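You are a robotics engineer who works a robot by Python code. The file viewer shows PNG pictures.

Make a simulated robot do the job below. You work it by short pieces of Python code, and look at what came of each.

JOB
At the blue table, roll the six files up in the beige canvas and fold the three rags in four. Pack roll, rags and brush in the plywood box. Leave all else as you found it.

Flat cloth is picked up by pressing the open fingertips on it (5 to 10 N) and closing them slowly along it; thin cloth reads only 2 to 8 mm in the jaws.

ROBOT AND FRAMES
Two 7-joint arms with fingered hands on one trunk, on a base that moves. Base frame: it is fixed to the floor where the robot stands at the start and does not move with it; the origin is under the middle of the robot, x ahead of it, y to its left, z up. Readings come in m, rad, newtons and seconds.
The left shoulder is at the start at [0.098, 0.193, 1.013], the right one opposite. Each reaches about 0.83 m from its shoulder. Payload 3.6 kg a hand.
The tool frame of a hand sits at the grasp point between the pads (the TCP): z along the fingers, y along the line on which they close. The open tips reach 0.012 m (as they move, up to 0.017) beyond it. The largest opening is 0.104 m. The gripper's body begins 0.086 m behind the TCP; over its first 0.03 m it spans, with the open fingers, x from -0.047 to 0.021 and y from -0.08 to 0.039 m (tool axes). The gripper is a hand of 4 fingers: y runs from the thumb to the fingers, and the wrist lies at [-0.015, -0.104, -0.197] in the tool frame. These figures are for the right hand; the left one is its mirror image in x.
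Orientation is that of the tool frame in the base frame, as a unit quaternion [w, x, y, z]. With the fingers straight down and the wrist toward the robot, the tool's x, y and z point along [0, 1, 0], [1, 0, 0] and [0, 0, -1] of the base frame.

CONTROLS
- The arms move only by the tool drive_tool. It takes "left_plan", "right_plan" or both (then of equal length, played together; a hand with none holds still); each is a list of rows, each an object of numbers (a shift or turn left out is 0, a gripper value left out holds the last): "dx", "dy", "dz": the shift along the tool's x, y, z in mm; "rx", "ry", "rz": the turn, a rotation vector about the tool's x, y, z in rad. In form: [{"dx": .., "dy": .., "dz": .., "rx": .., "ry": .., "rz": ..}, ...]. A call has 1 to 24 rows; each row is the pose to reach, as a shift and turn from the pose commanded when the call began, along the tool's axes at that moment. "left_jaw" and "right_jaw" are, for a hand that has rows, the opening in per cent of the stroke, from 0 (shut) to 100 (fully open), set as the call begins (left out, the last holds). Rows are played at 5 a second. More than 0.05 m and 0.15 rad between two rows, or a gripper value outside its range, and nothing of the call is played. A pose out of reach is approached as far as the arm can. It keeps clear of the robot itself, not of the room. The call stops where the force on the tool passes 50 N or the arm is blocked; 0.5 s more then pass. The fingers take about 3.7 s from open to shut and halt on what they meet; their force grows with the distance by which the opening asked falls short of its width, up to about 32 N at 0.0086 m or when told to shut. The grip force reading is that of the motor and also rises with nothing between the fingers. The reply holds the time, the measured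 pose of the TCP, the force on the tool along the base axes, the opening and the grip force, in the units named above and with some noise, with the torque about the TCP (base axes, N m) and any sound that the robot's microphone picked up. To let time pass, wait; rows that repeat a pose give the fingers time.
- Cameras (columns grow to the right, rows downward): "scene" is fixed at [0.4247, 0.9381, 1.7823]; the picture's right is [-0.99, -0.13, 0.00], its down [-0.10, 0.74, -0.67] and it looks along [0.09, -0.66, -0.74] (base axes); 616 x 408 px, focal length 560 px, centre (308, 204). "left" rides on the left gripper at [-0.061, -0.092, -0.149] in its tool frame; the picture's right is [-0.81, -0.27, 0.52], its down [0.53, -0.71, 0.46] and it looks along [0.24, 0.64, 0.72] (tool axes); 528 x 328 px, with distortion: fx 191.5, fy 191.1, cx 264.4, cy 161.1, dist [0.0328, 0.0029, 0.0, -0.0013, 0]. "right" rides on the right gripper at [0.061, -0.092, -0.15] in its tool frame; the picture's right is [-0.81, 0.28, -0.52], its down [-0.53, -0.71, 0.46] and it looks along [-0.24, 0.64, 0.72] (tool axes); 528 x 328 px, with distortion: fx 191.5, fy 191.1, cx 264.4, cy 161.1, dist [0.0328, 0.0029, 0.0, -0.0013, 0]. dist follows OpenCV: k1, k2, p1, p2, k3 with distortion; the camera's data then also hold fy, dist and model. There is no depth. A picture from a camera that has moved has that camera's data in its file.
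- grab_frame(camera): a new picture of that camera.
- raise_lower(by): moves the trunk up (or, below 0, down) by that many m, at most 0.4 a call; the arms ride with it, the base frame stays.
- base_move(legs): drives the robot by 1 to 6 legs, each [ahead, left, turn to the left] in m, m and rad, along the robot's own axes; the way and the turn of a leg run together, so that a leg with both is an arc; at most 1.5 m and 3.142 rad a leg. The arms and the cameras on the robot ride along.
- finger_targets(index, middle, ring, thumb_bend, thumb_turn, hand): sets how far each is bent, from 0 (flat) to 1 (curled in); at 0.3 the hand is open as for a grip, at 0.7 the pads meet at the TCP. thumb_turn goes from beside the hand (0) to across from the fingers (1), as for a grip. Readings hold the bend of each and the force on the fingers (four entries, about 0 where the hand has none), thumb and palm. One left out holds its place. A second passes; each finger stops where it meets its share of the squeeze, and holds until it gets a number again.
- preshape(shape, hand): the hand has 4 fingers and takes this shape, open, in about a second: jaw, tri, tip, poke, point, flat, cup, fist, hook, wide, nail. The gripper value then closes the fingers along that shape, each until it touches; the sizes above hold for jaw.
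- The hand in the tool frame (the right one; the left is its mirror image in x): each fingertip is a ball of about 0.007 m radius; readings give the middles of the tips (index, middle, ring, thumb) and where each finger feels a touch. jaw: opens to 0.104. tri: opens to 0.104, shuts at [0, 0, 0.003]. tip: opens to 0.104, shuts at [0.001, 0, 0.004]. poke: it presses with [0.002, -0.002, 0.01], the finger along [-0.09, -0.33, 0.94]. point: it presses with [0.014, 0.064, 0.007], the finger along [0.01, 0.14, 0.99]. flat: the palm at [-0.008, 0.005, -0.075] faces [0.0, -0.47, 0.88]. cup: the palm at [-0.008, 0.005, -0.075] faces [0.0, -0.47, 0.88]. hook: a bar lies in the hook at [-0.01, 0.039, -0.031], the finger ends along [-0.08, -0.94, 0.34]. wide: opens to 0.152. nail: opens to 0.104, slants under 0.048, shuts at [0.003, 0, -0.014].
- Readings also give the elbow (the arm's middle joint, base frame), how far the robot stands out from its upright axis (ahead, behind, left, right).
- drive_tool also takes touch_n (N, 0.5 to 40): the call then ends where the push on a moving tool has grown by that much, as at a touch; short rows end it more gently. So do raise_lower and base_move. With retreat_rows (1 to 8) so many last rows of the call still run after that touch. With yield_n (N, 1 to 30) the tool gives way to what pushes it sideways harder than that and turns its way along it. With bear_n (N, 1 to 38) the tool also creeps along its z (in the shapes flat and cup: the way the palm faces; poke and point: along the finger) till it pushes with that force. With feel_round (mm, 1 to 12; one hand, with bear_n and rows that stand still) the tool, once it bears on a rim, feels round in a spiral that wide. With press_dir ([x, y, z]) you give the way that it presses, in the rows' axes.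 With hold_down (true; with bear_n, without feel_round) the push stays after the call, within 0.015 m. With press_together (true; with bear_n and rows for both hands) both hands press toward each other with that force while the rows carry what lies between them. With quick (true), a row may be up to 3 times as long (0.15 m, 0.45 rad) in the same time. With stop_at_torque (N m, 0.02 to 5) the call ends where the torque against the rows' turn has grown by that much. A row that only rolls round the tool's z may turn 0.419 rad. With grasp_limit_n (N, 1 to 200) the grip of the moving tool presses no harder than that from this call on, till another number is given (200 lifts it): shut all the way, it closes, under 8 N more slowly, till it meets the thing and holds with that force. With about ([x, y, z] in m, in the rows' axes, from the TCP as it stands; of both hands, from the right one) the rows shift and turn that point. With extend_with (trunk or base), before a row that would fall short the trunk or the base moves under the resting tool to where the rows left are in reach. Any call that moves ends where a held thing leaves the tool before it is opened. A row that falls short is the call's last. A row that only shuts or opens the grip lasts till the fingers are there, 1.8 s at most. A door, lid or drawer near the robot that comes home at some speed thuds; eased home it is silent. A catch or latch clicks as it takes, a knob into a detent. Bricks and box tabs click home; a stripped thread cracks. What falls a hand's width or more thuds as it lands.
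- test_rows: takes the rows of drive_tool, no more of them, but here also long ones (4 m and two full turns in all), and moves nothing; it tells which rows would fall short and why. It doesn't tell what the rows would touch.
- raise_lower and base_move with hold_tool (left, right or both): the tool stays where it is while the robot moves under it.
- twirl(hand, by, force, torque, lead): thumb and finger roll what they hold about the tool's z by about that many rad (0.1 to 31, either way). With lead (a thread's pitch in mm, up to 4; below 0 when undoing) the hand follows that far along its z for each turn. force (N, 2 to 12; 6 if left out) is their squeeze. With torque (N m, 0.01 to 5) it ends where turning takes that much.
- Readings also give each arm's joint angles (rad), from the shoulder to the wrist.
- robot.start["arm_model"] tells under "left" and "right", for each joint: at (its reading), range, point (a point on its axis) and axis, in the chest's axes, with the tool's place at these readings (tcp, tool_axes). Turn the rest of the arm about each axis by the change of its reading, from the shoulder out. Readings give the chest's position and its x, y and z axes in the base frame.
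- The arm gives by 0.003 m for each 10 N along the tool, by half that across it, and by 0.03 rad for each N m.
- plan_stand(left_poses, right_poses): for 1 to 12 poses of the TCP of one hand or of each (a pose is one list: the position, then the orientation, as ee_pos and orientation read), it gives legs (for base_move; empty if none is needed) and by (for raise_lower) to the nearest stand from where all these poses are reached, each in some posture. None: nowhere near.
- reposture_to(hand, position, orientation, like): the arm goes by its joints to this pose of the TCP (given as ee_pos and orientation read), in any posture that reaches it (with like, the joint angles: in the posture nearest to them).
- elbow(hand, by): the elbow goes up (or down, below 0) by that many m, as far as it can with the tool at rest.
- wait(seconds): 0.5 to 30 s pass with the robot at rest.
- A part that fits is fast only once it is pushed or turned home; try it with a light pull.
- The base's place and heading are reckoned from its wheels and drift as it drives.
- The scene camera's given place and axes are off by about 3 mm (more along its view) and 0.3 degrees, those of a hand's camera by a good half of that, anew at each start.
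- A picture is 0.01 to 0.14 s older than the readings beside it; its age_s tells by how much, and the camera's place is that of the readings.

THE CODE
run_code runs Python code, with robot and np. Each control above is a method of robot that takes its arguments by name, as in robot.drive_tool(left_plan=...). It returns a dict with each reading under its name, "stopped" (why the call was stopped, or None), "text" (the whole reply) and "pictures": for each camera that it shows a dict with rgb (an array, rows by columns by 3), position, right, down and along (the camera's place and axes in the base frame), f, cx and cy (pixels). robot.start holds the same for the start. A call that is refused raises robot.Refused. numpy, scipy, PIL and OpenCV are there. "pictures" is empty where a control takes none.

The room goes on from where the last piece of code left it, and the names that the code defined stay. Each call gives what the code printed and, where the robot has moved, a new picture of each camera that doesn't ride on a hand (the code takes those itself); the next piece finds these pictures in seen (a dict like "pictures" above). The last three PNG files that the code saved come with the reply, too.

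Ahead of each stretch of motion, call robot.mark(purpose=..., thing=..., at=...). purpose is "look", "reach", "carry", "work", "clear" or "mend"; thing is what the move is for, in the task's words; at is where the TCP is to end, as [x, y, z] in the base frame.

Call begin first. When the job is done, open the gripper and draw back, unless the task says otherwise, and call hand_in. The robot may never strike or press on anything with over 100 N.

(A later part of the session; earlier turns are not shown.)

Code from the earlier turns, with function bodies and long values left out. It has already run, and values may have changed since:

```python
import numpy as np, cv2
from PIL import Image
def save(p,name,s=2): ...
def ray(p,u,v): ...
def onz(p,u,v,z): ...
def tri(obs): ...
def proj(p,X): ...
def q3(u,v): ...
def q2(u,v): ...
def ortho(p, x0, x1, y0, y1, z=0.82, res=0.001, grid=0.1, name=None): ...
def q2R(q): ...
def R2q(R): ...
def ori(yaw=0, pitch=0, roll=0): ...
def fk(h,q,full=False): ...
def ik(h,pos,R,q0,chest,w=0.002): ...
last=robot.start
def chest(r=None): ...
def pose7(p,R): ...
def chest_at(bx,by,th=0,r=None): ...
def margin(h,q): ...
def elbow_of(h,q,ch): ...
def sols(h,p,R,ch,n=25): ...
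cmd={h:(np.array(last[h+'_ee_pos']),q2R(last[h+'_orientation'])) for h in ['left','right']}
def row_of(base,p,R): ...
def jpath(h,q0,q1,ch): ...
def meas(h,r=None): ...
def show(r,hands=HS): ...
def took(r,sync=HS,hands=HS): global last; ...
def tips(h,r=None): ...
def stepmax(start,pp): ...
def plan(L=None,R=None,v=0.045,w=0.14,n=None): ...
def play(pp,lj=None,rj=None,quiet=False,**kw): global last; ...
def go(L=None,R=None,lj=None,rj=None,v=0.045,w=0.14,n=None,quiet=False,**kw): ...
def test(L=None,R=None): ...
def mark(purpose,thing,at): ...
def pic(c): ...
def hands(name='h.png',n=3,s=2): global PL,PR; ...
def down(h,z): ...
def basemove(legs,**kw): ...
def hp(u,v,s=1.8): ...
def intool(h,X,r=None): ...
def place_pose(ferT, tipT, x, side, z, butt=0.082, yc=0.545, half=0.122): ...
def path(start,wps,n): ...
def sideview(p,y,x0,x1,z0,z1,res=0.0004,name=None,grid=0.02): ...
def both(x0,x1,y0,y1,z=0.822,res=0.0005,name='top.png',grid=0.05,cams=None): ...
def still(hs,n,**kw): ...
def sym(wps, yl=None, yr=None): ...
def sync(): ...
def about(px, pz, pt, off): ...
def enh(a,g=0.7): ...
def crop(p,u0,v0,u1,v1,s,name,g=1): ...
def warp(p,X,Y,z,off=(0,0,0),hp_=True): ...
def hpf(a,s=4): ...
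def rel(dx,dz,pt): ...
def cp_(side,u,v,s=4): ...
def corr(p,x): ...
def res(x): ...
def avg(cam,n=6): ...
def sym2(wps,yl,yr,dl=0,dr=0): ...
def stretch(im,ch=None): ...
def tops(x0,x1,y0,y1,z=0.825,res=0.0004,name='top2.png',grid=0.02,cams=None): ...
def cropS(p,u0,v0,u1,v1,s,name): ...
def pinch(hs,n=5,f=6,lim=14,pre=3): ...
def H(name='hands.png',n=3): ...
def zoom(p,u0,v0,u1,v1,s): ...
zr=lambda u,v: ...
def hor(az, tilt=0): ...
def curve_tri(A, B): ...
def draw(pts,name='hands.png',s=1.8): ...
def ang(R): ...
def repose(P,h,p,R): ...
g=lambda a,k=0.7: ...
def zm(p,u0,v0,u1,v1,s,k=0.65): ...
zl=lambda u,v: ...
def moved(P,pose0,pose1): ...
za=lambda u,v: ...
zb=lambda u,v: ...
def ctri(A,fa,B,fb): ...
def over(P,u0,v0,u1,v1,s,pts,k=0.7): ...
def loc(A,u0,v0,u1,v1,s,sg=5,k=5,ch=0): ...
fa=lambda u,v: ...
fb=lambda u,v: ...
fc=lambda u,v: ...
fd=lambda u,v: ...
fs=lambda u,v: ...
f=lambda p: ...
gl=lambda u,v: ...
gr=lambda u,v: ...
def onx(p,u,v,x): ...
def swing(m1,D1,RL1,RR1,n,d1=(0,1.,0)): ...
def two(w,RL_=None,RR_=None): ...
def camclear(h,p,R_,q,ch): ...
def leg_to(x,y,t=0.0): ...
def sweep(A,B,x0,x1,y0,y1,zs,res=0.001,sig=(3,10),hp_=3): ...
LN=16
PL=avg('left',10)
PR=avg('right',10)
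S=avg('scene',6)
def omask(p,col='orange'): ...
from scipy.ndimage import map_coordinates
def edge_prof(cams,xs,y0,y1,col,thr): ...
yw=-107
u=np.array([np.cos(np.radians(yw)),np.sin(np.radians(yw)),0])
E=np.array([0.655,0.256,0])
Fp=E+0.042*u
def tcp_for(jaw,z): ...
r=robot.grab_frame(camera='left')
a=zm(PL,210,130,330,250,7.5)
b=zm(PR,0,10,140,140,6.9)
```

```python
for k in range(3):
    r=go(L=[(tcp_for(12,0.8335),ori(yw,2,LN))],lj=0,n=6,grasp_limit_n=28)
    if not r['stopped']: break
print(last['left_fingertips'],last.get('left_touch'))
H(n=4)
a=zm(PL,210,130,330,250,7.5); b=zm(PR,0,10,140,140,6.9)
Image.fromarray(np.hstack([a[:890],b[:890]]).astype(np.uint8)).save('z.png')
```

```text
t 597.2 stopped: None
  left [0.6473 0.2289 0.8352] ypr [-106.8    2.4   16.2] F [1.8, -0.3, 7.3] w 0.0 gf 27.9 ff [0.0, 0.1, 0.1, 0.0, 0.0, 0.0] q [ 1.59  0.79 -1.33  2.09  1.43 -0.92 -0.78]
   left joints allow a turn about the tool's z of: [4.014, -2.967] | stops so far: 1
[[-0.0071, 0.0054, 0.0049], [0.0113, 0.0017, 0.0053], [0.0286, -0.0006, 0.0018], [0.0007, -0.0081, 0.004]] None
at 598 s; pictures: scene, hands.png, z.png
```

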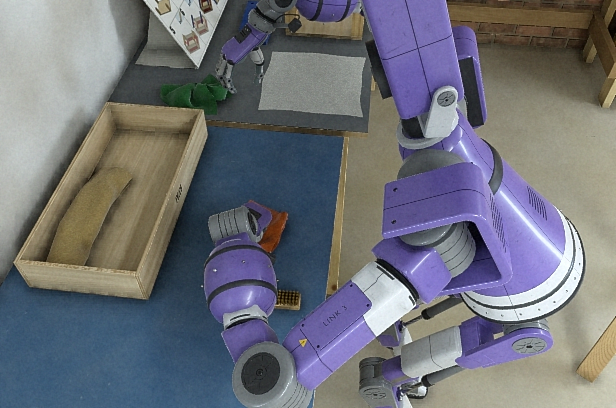

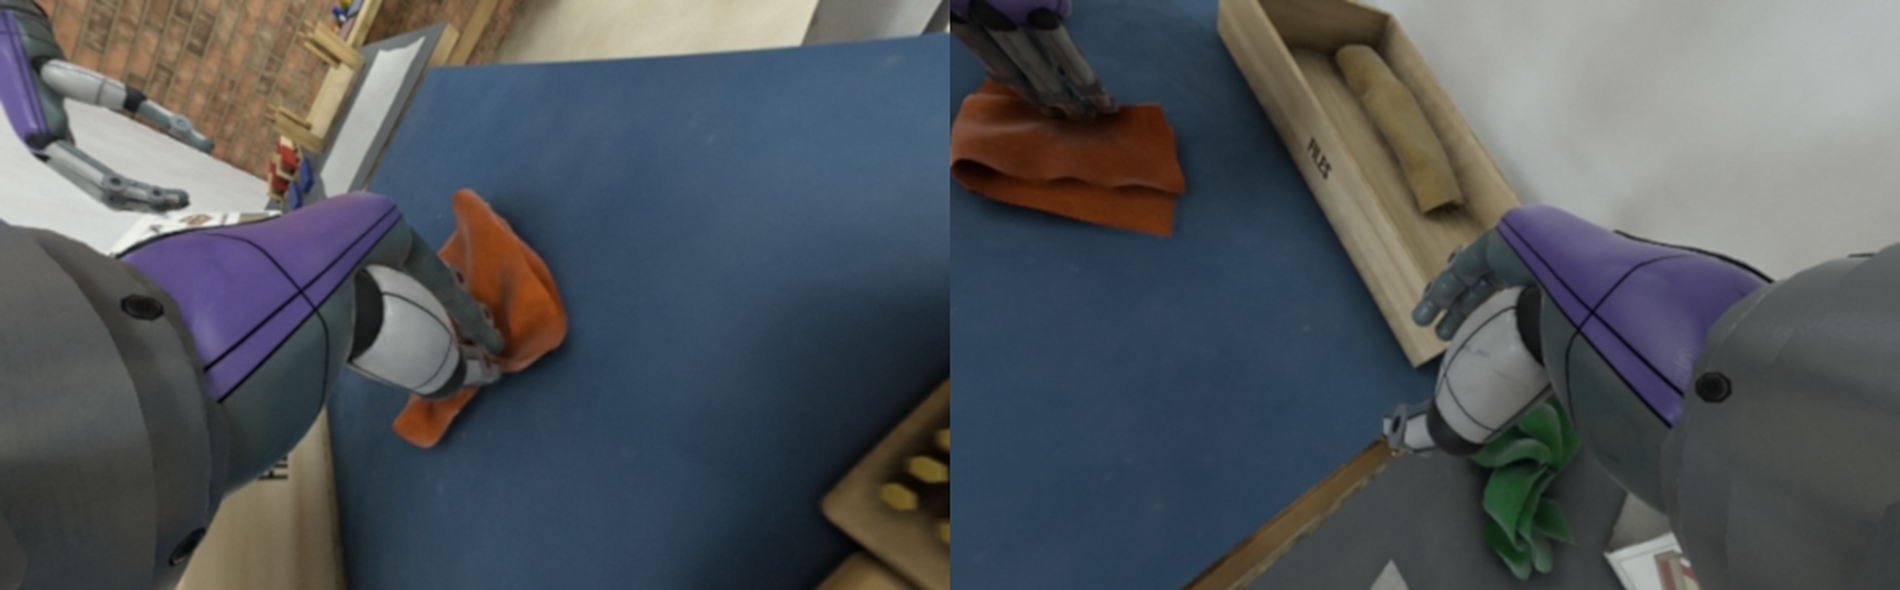

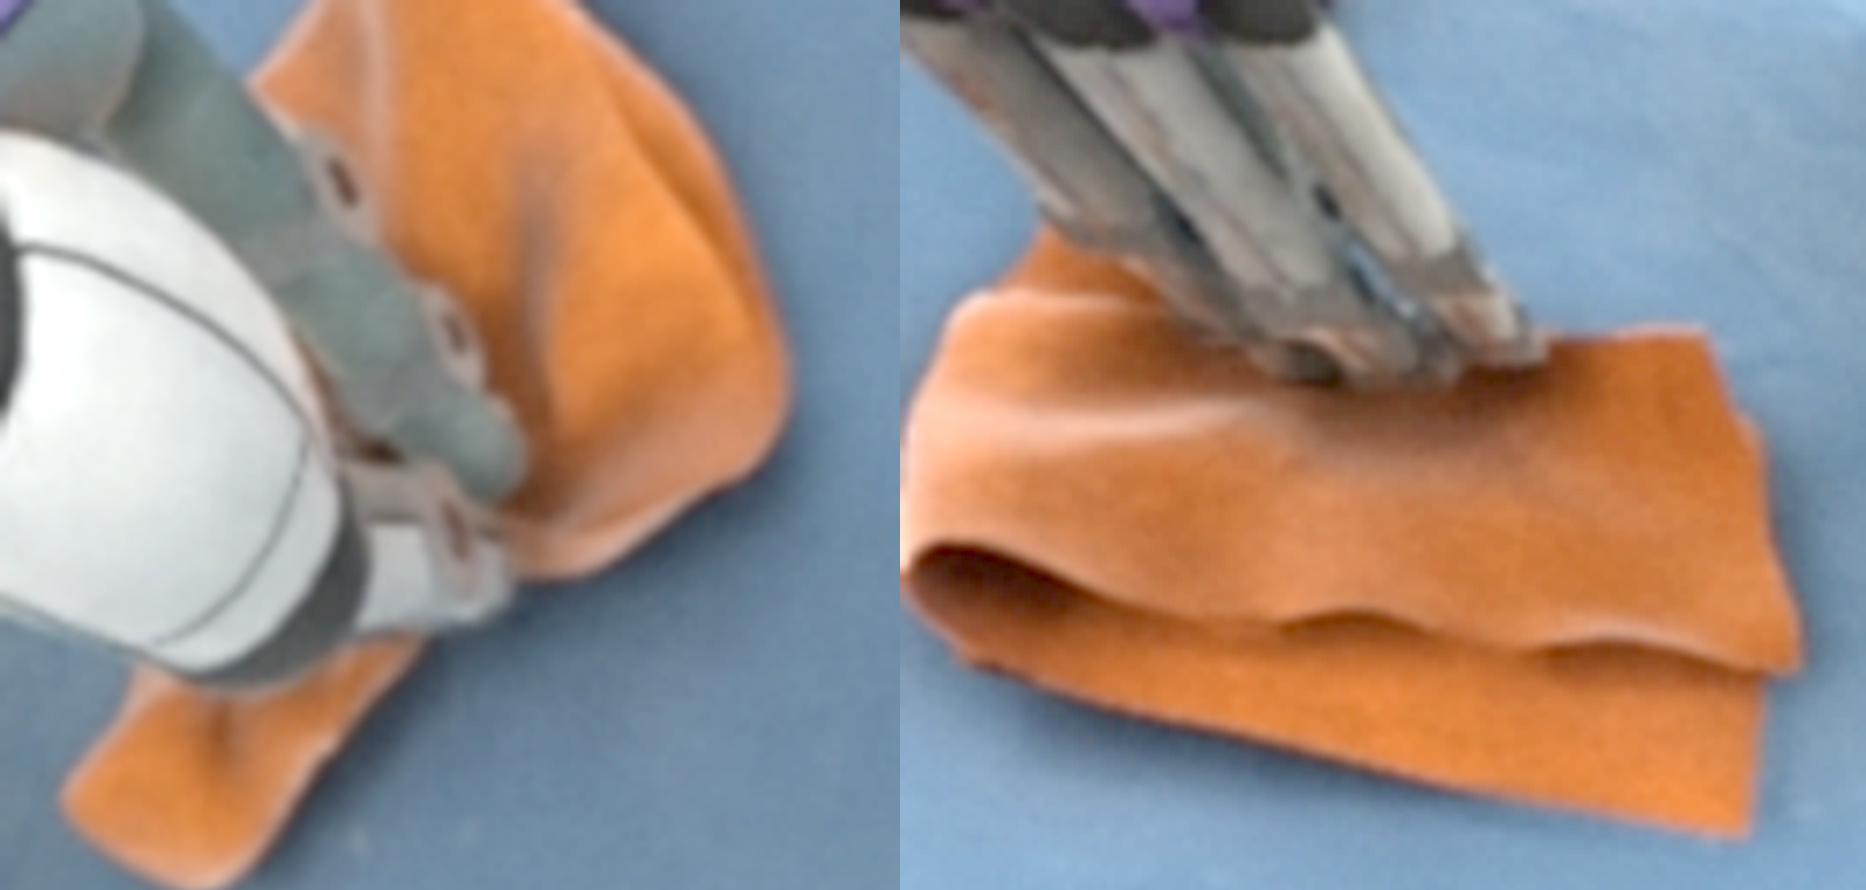

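```python
p0=cmd['left'][0].copy()
mark('carry','orange rag',[0.905,0.30,0.847])
go(L=[(p0+[0,0,0.012],ori(yw,1,LN)),(p0+0.006*u+[0,0,0.04],ori(yw,0,LN))],v=0.012)
print(last['left_fingertips'])
H(n=4)
a=zm(PL,210,130,330,250,7.5); b=zm(PR,0,0,140,140,6.4)
Image.fromarray(np.hstack([a[:890],b[:890]]).astype(np.uint8)).save('z.png')
```

```text
t 599.6 stopped: None
  left [0.6457 0.2228 0.8722] ypr [-107.2    0.2   16.1] F [0.9, 0.0, 0.1] w 0.0 gf 3.1 ff [0.1, 0.0, 0.0, 0.1, 0.0, 0.0] q [ 1.67  0.76 -1.3   2.13  1.44 -1.02 -0.69]
   left joints allow a turn about the tool's z of: [3.316, -2.793] | stops so far: 1
[[-0.0083, 0.0042, 0.0047], [0.0109, 0.001, 0.0034], [0.0282, 0.0032, 0.0004], [0.0005, 0.004, 0.0002]]
at 600 s; pictures: scene, hands.png, z.png
```

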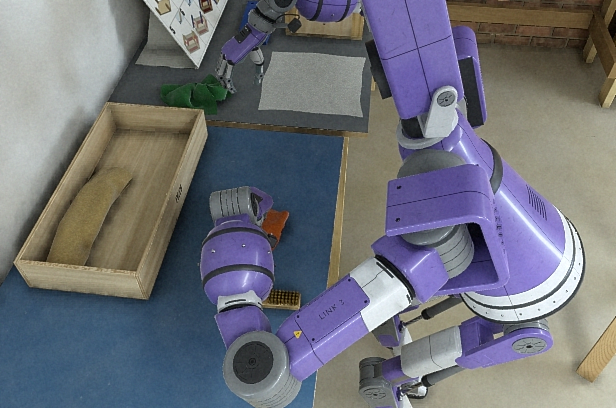

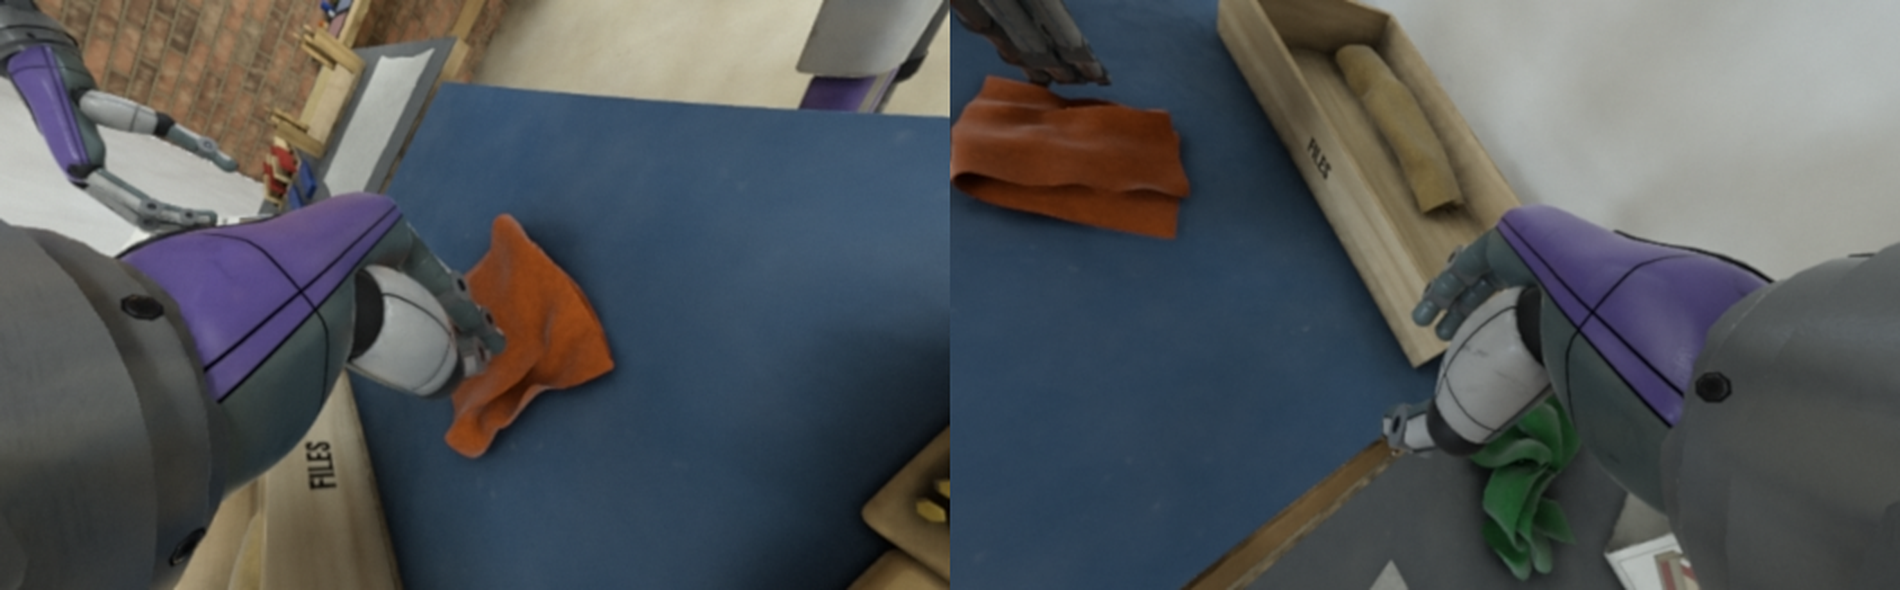

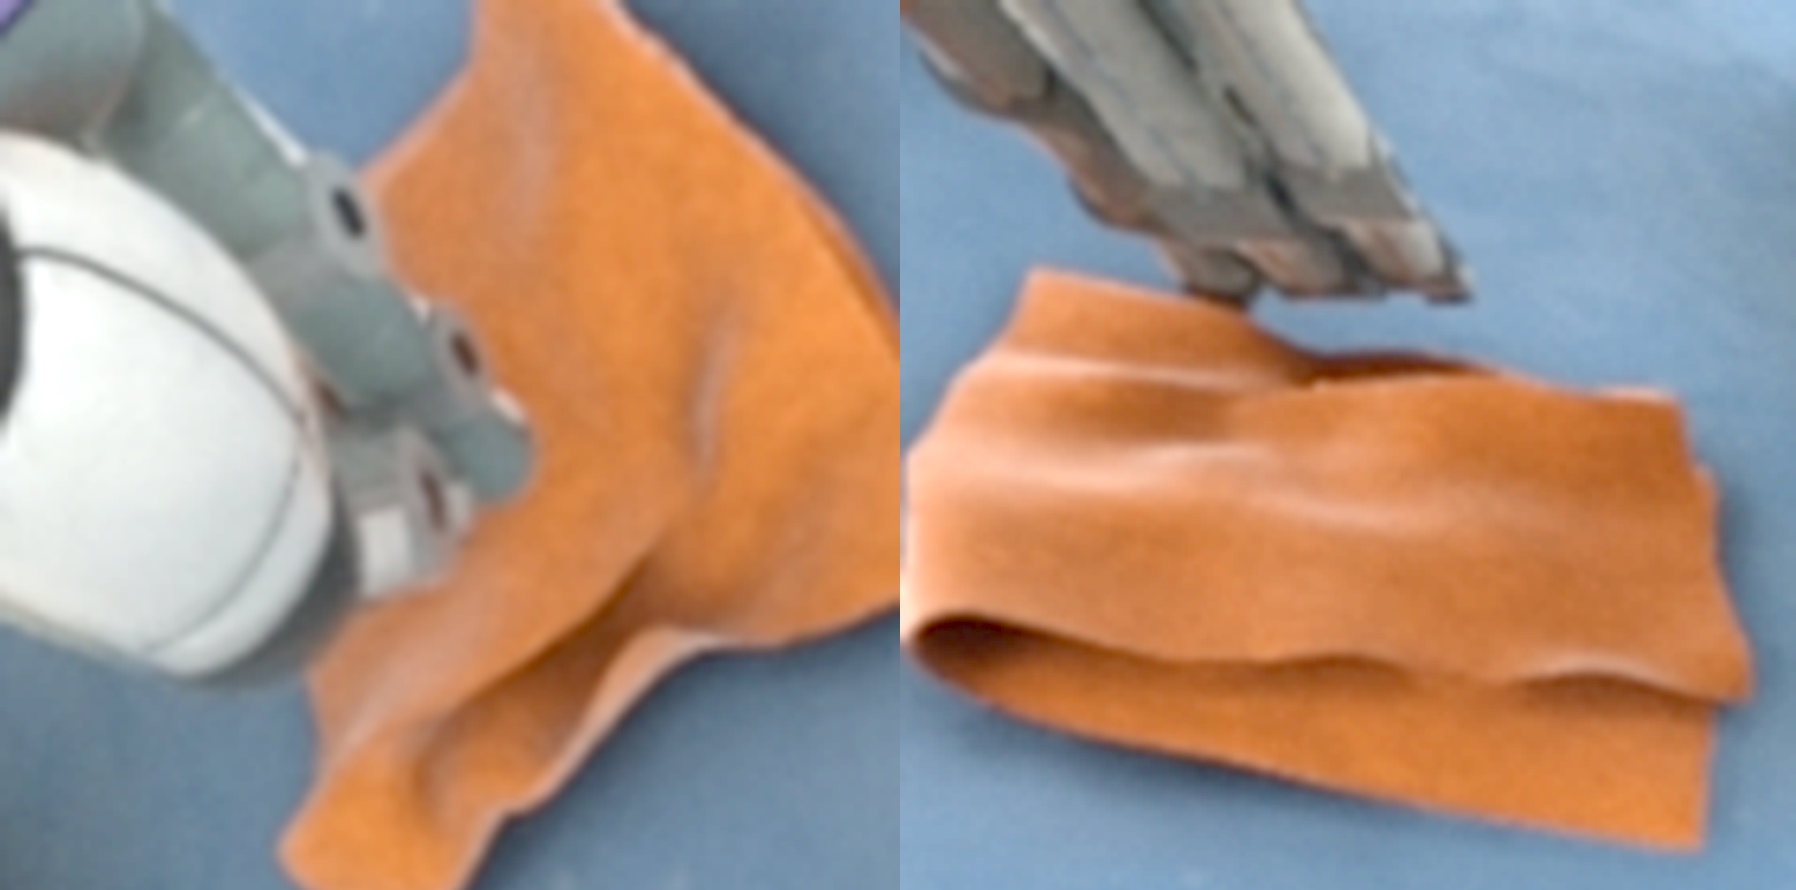

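```python
PL=avg('left',12);PR=avg('right',12)
tops(0.56,0.78,0.06,0.32,z=0.832,res=0.0003)
print(edge_prof((PL,PR),np.arange(0.61,0.72,0.01),0.2,0.29,'orange',0.1).round(4))
a=zm(PL,230,105,360,265,7);Image.fromarray(a).save('z.png')
```

```text
[[0.61   0.2537 0.8225]
 [0.62   0.2597 0.8258]
 [0.63   0.2678 0.8668]
 [0.64   0.2513 0.8417]
 [0.65   0.2494 0.8493]
 [0.66   0.241  0.8361]
 [0.67   0.2125 0.789 ]
 [0.68   0.2357 0.8315]
 [0.69   0.2336 0.8302]
 [0.7    0.2319 0.8295]
 [0.71   0.2302 0.8319]]
at 600 s; pictures: top2.png, z.png
```

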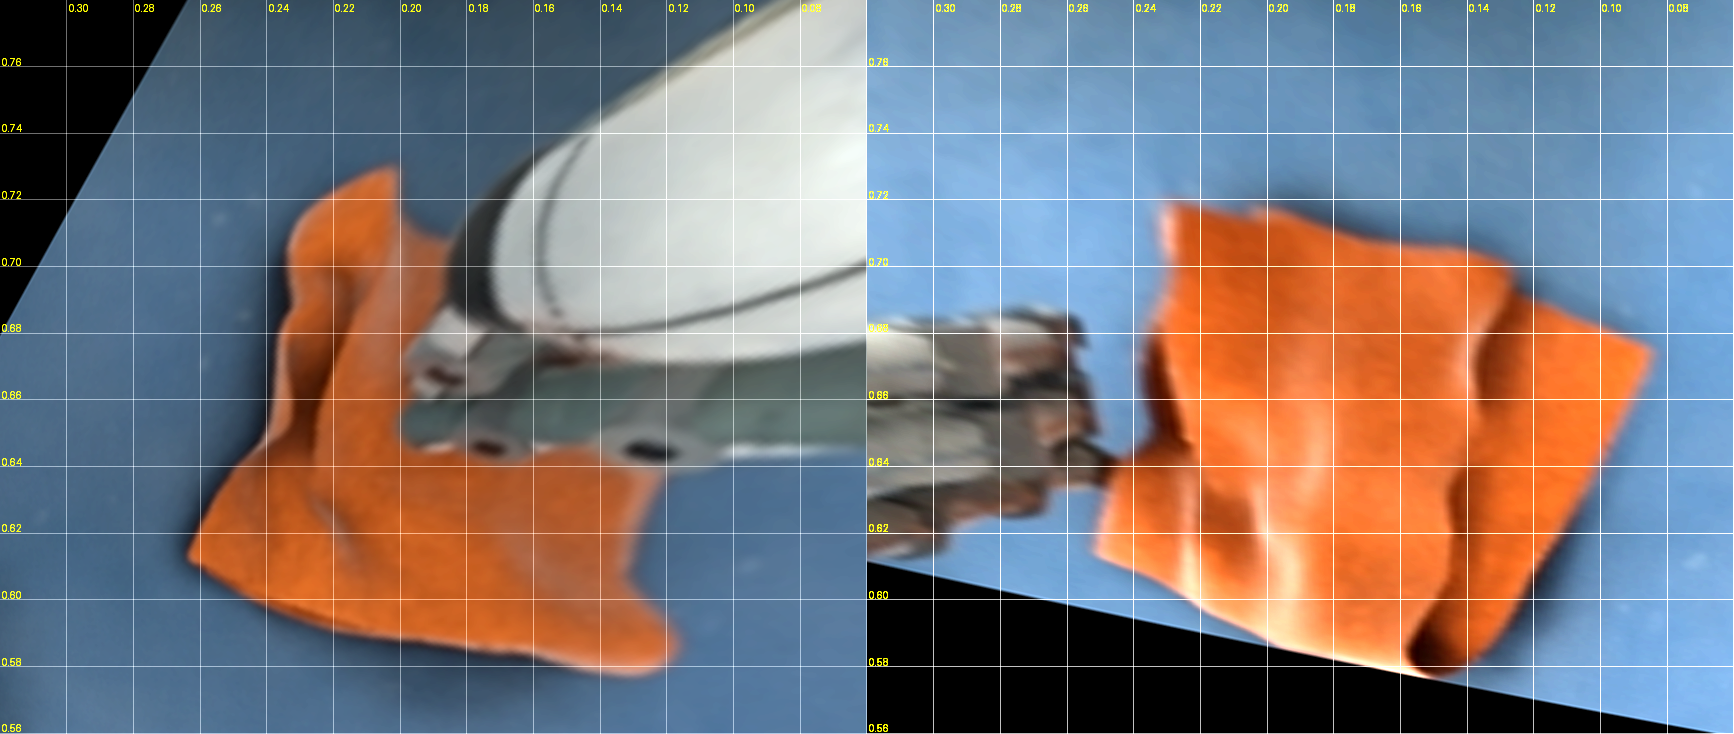

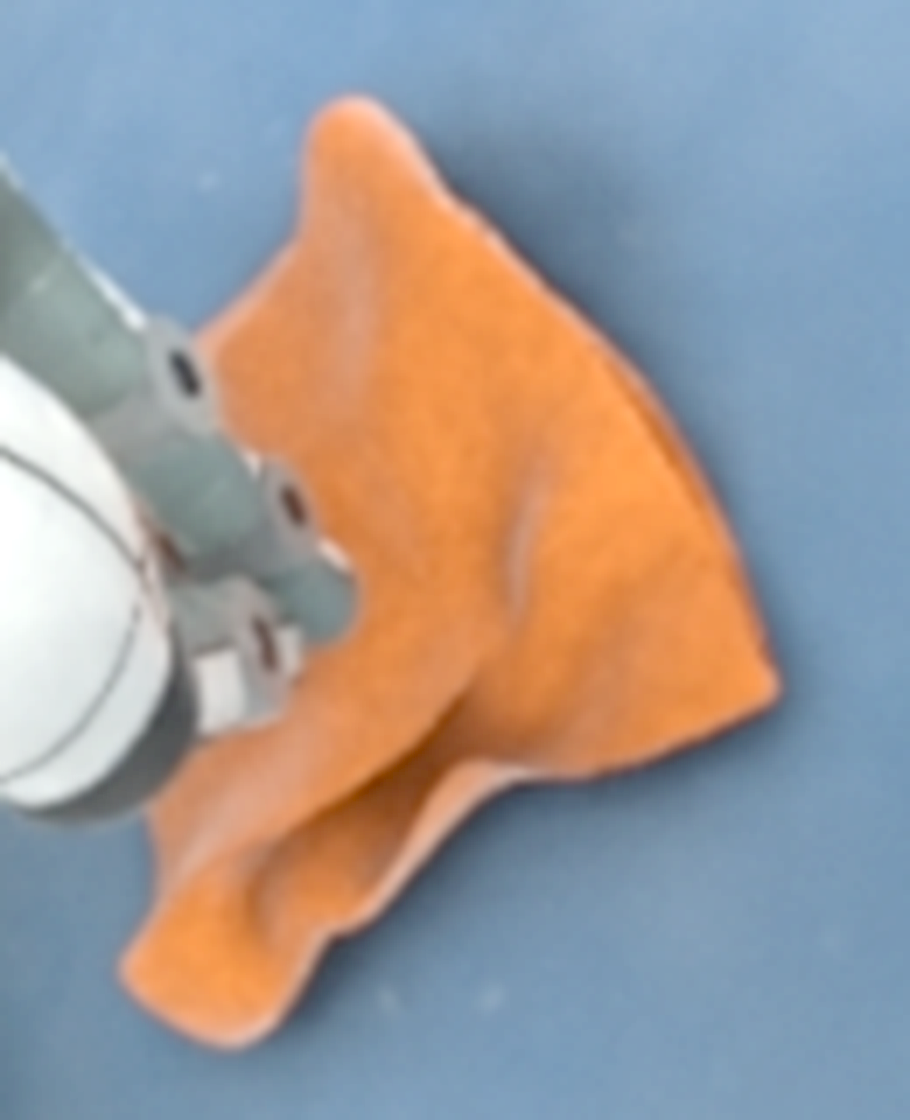

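```python
mark('mend','orange rag',[0.657,0.2245,0.835])
E=np.array([0.661,0.238,0]);Fp=E+0.052*u
Rg=ori(yw,-1,LN)
go(L=[(tcp_for(60,0.868),Rg)],lj=60,n=4,quiet=True)
go(L=[(tcp_for(60,0.837),Rg)],v=0.012,quiet=True)
still(['left'],3,bear_n=7)
print(last['left_fingertips'],last.get('left_touch'))
H()
```

```text
t 603.5 stopped: None
  left [0.658  0.2239 0.8354] ypr [-107.3   -0.4   16.2] F [0.0, 1.0, 7.4] w 0.0648 gf 0.0 ff [0.0, 0.0, 0.0, 0.1, 0.0, 0.0] q [ 1.63  0.74 -1.35  2.05  1.41 -0.96 -0.77]
   left joints allow a turn about the tool's z of: [4.014, -2.967] | stops so far: 1
[[-0.0054, 0.0382, 0.0039], [0.0106, 0.0391, 0.0035], [0.0274, 0.0386, 0.0002], [0.0, -0.0388, 0.0034]] None
at 603 s; pictures: scene, hands.png
```

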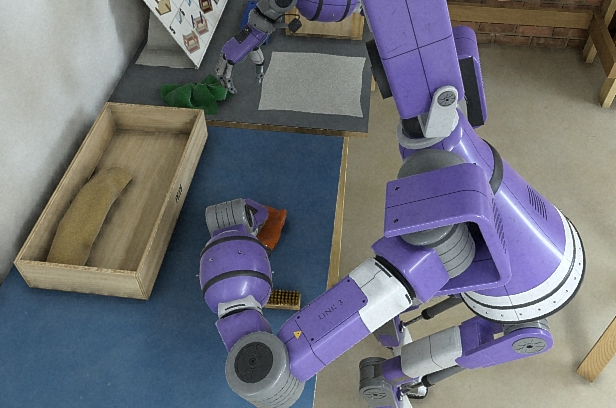

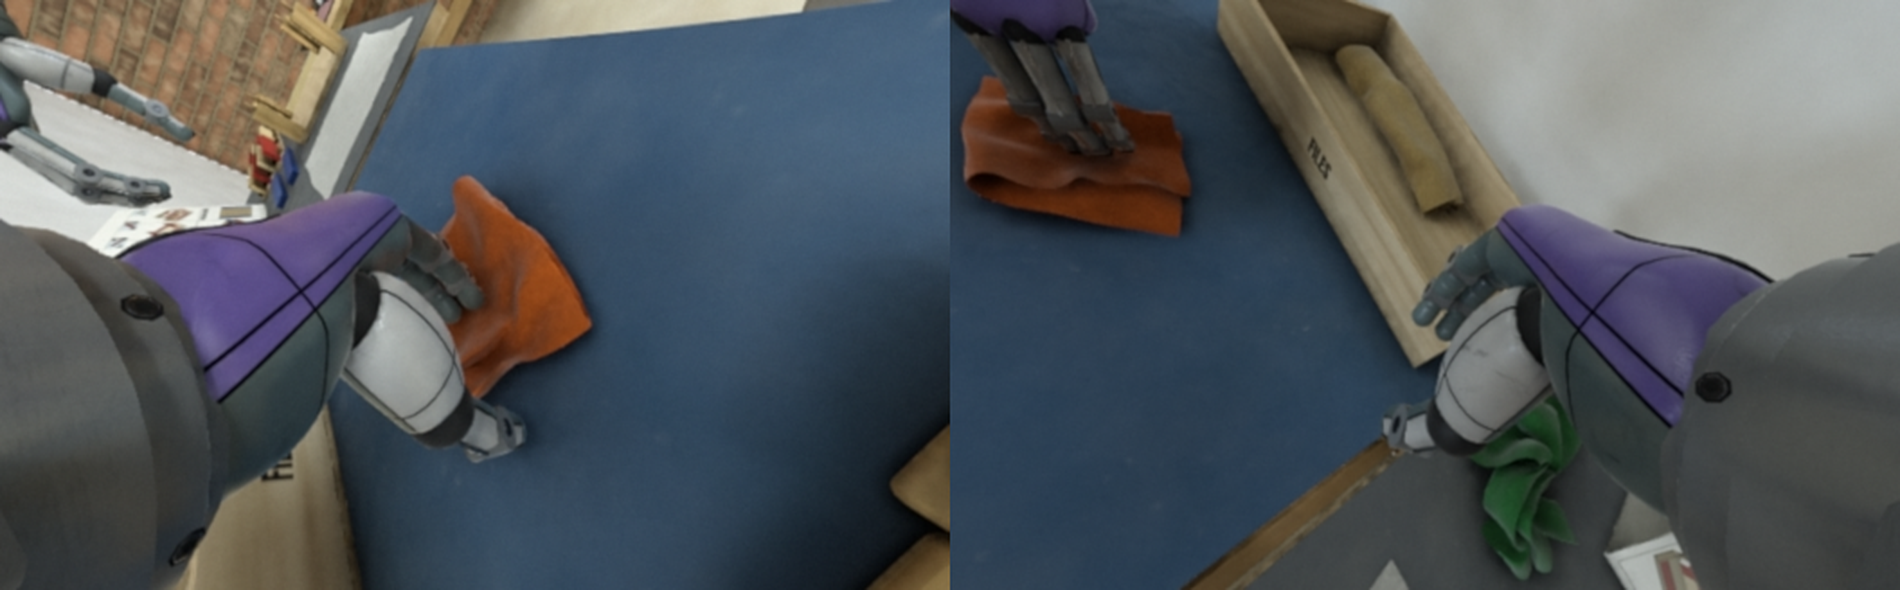

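```python
PL=avg('left',10);PR=avg('right',10)
a=zm(PL,220,140,340,260,7.5); b=zm(PR,0,10,140,140,6.9)
Image.fromarray(np.hstack([a[:890],b[:890]]).astype(np.uint8)).save('z.png')
tops(0.56,0.78,0.06,0.32,z=0.83,res=0.0003)
```

```text
at 603 s; pictures: z.png, top2.png
```

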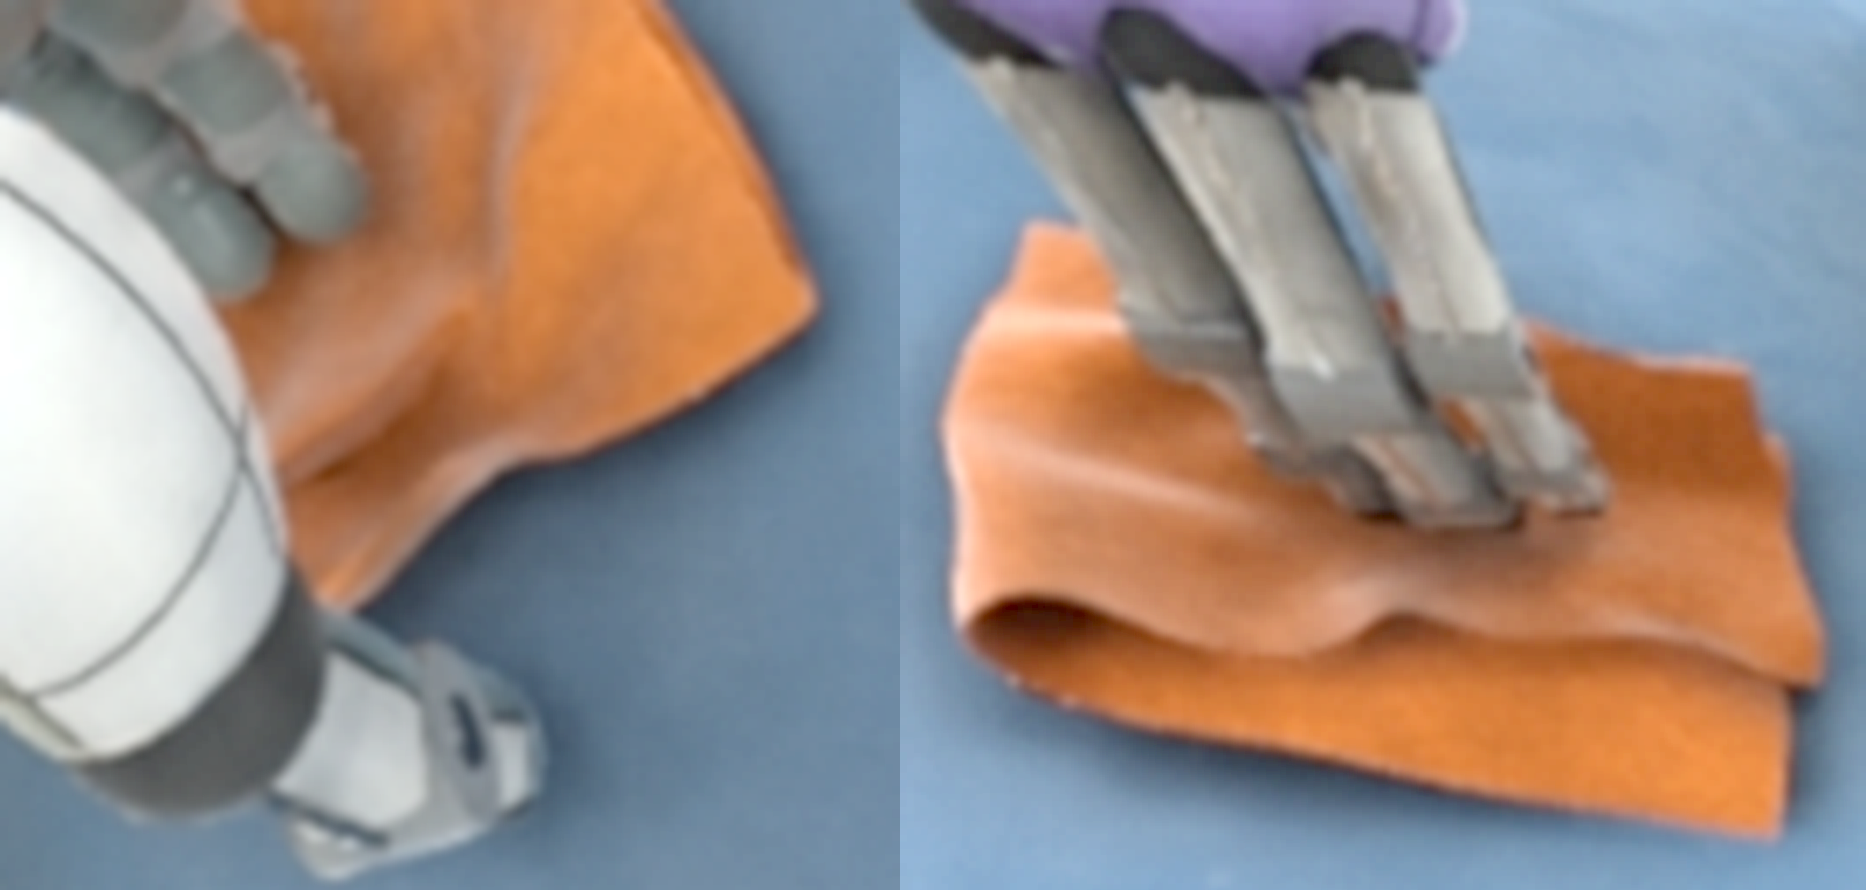

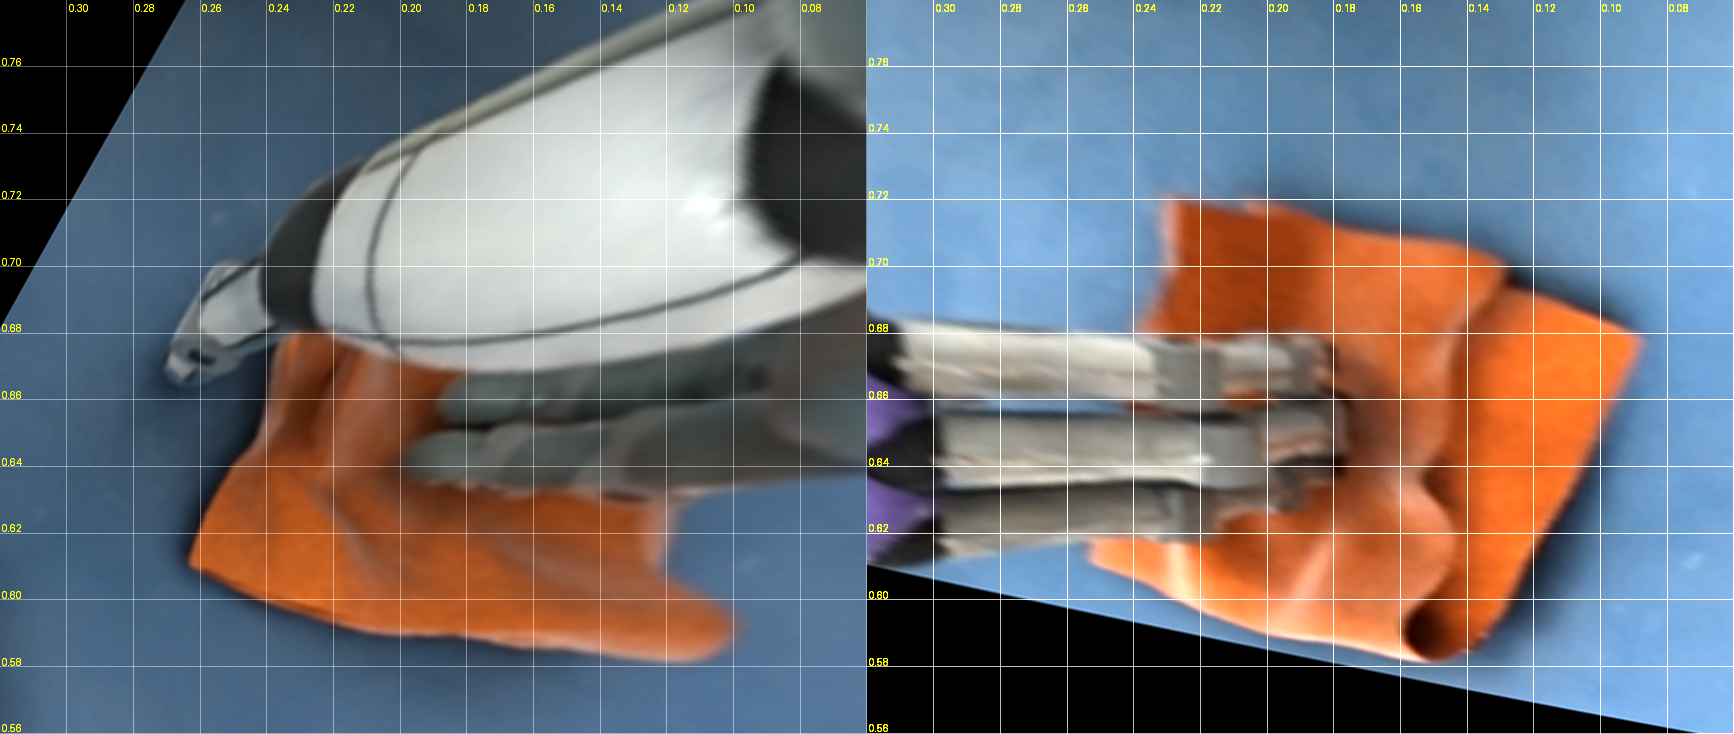

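```python
p0=cmd['left'][0].copy()
play({'left':[(p0,ori(yw,0.8,LN))]*3},bear_n=7)
for k in range(3):
    r=still(['left'],10,bear_n=7,grasp_limit_n=28,lj=0)
    if not r['stopped']: break
print(last['left_fingertips'],last.get('left_touch'))
H(n=4)
a=zm(PL,210,130,330,250,7.5); b=zm(PR,0,10,140,140,6.9)
Image.fromarray(np.hstack([a[:890],b[:890]]).astype(np.uint8)).save('z.png')
```

```text
t 604.3 stopped: None
  left [0.6579 0.2242 0.8338] ypr [-106.8    0.7   16. ] F [-0.1, 0.8, 5.7] w 0.0636 gf 0.0 ff [0.0, 0.1, 0.0, 0.1, 0.0, 0.1] q [ 1.61  0.75 -1.35  2.04  1.42 -0.95 -0.78]
   left joints allow a turn about the tool's z of: [4.014, -2.967] | stops so far: 1
t 609.5 stopped: None
  left [0.6595 0.2244 0.8338] ypr [-106.8    0.5   16.2] F [2.0, 1.4, 8.5] w 0.0 gf 28.3 ff [0.0, 0.1, 0.1, 0.0, 0.0, 0.1] q [ 1.61  0.75 -1.34  2.04  1.41 -0.95 -0.78]
   left joints allow a turn about the tool's z of: [4.014, -2.967] | stops so far: 1
[[-0.0051, 0.0175, 0.0023], [0.0091, -0.0081, 0.0004], [0.0271, 0.0045, -0.0001], [-0.0042, 0.0038, 0.0003]] None
at 610 s; pictures: scene, hands.png, z.png
```

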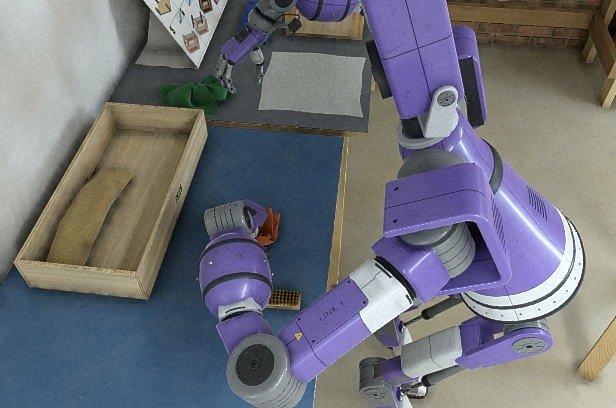

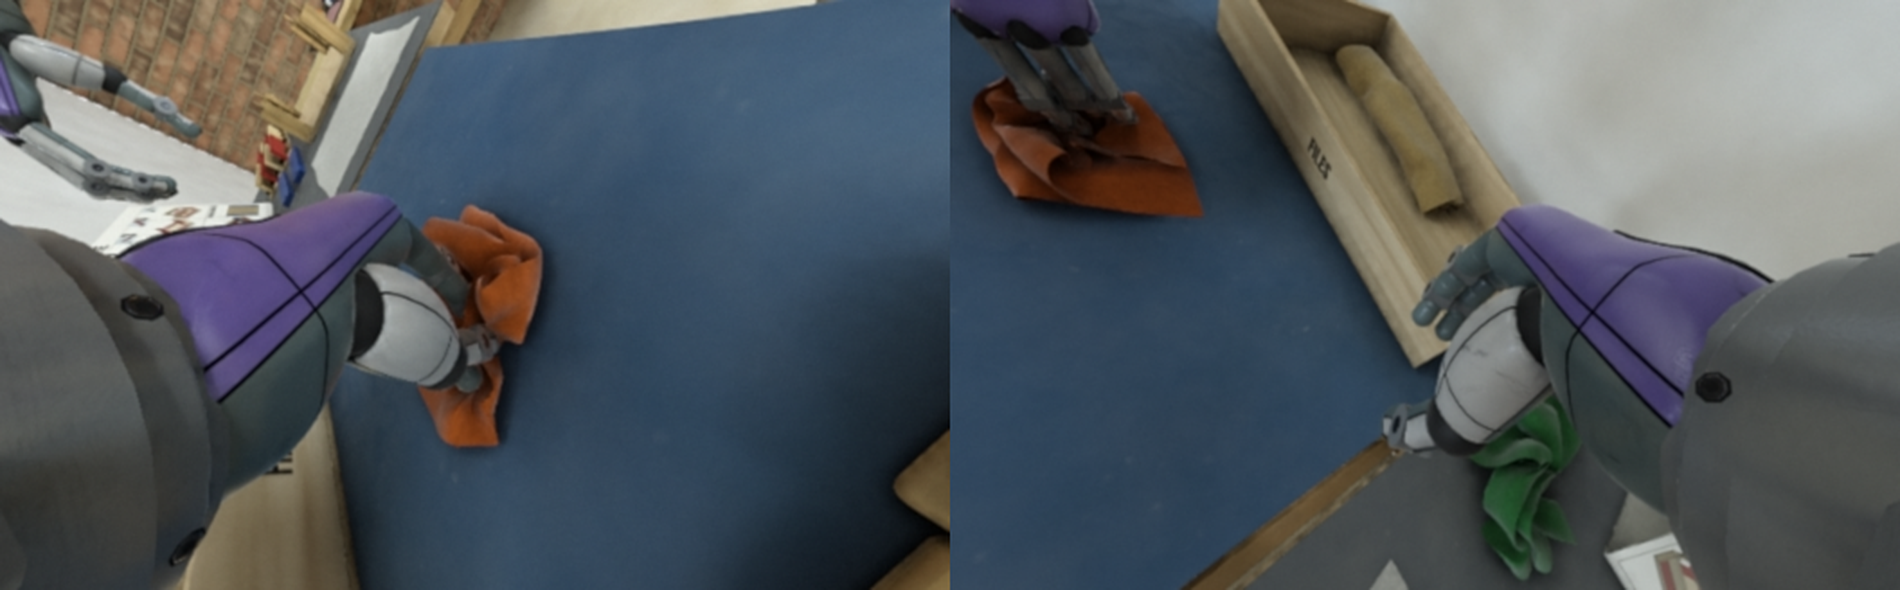

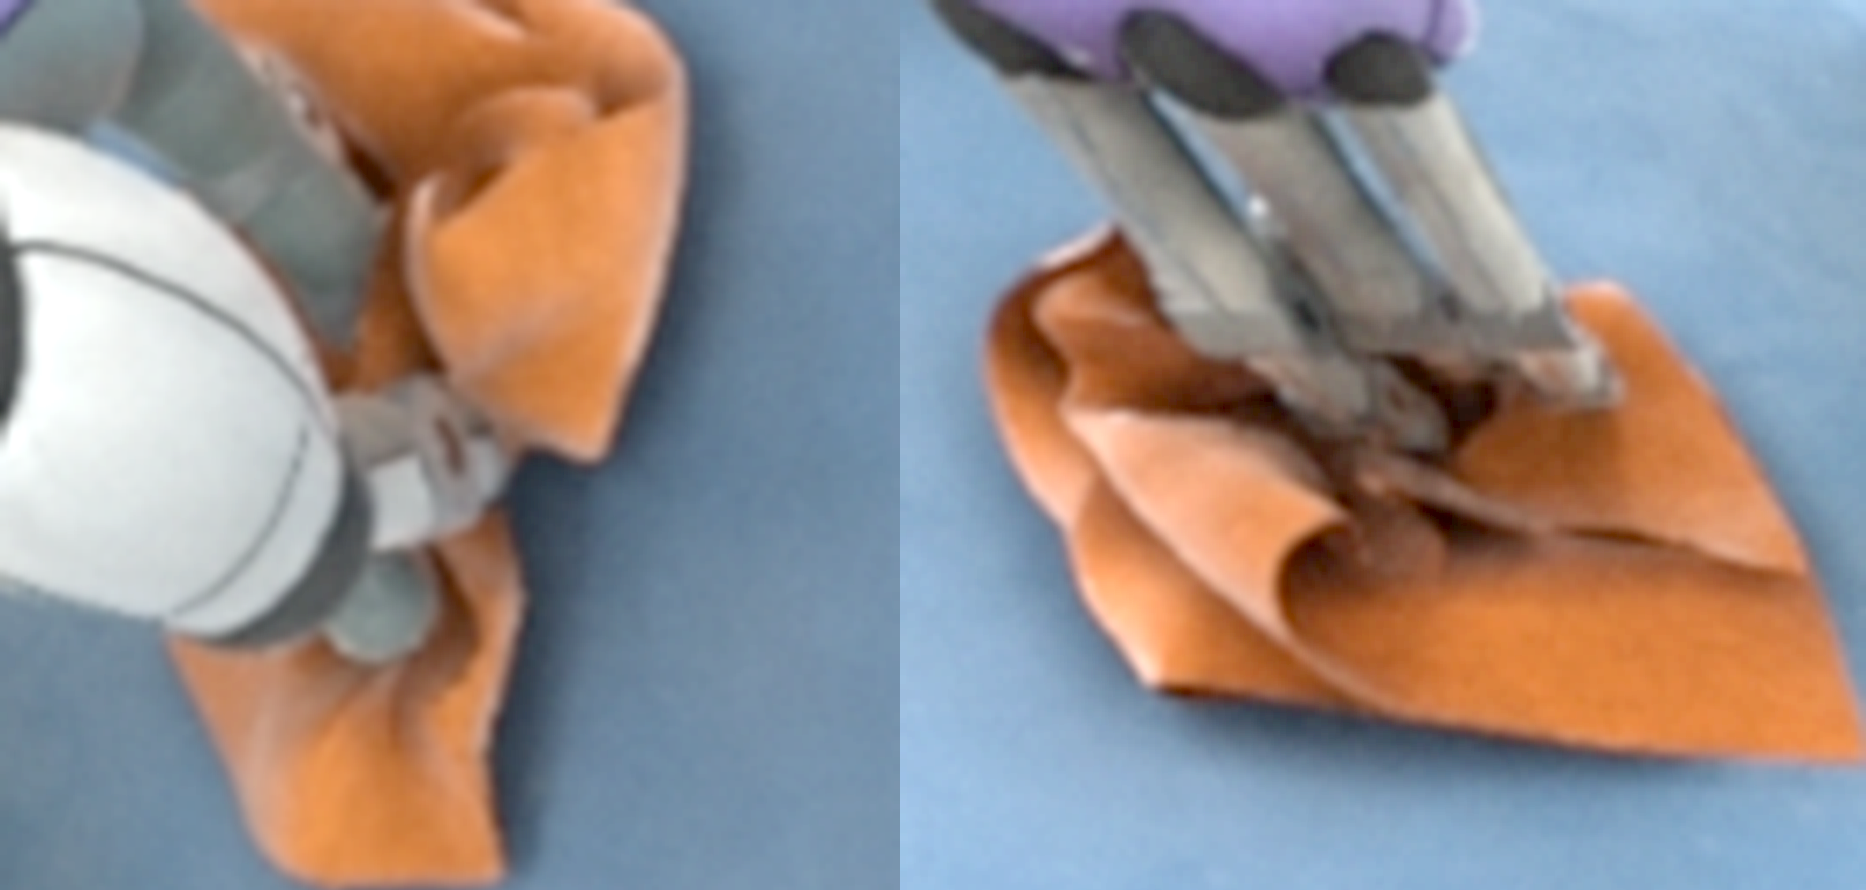

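```python
tops(0.56,0.78,0.06,0.32,z=0.83,res=0.0003)
p0=cmd['left'][0].copy()
go(L=[(p0+[0,0,0.02],ori(yw,0,LN)),(p0+0.02*u+[0,0,0.07],ori(yw,0,LN)),(p0+0.04*u+[0,0,0.115],ori(-100,0,LN))],v=0.014)
sync()
print(last['left_fingertips'])
H(n=4)
```

```text
t 612.2 stopped: None
  left [0.6477 0.1857 0.9454] ypr [-100.    -0.5   15.7] F [0.6, 0.2, -0.2] w 0.0 gf 27.8 ff [0.1, 0.0, 0.0, 0.0, 0.0, 0.0] q [ 1.84  0.62 -1.25  2.15  1.42 -1.14 -0.35]
   left joints allow a turn about the tool's z of: [3.142, -1.571] | stops so far: 1
[[-0.0051, 0.0175, 0.0023], [0.0091, -0.0081, 0.0004], [0.0271, 0.0045, -0.0001], [-0.0058, 0.0052, -0.0005]]
at 612 s; pictures: scene, top2.png, hands.png
```

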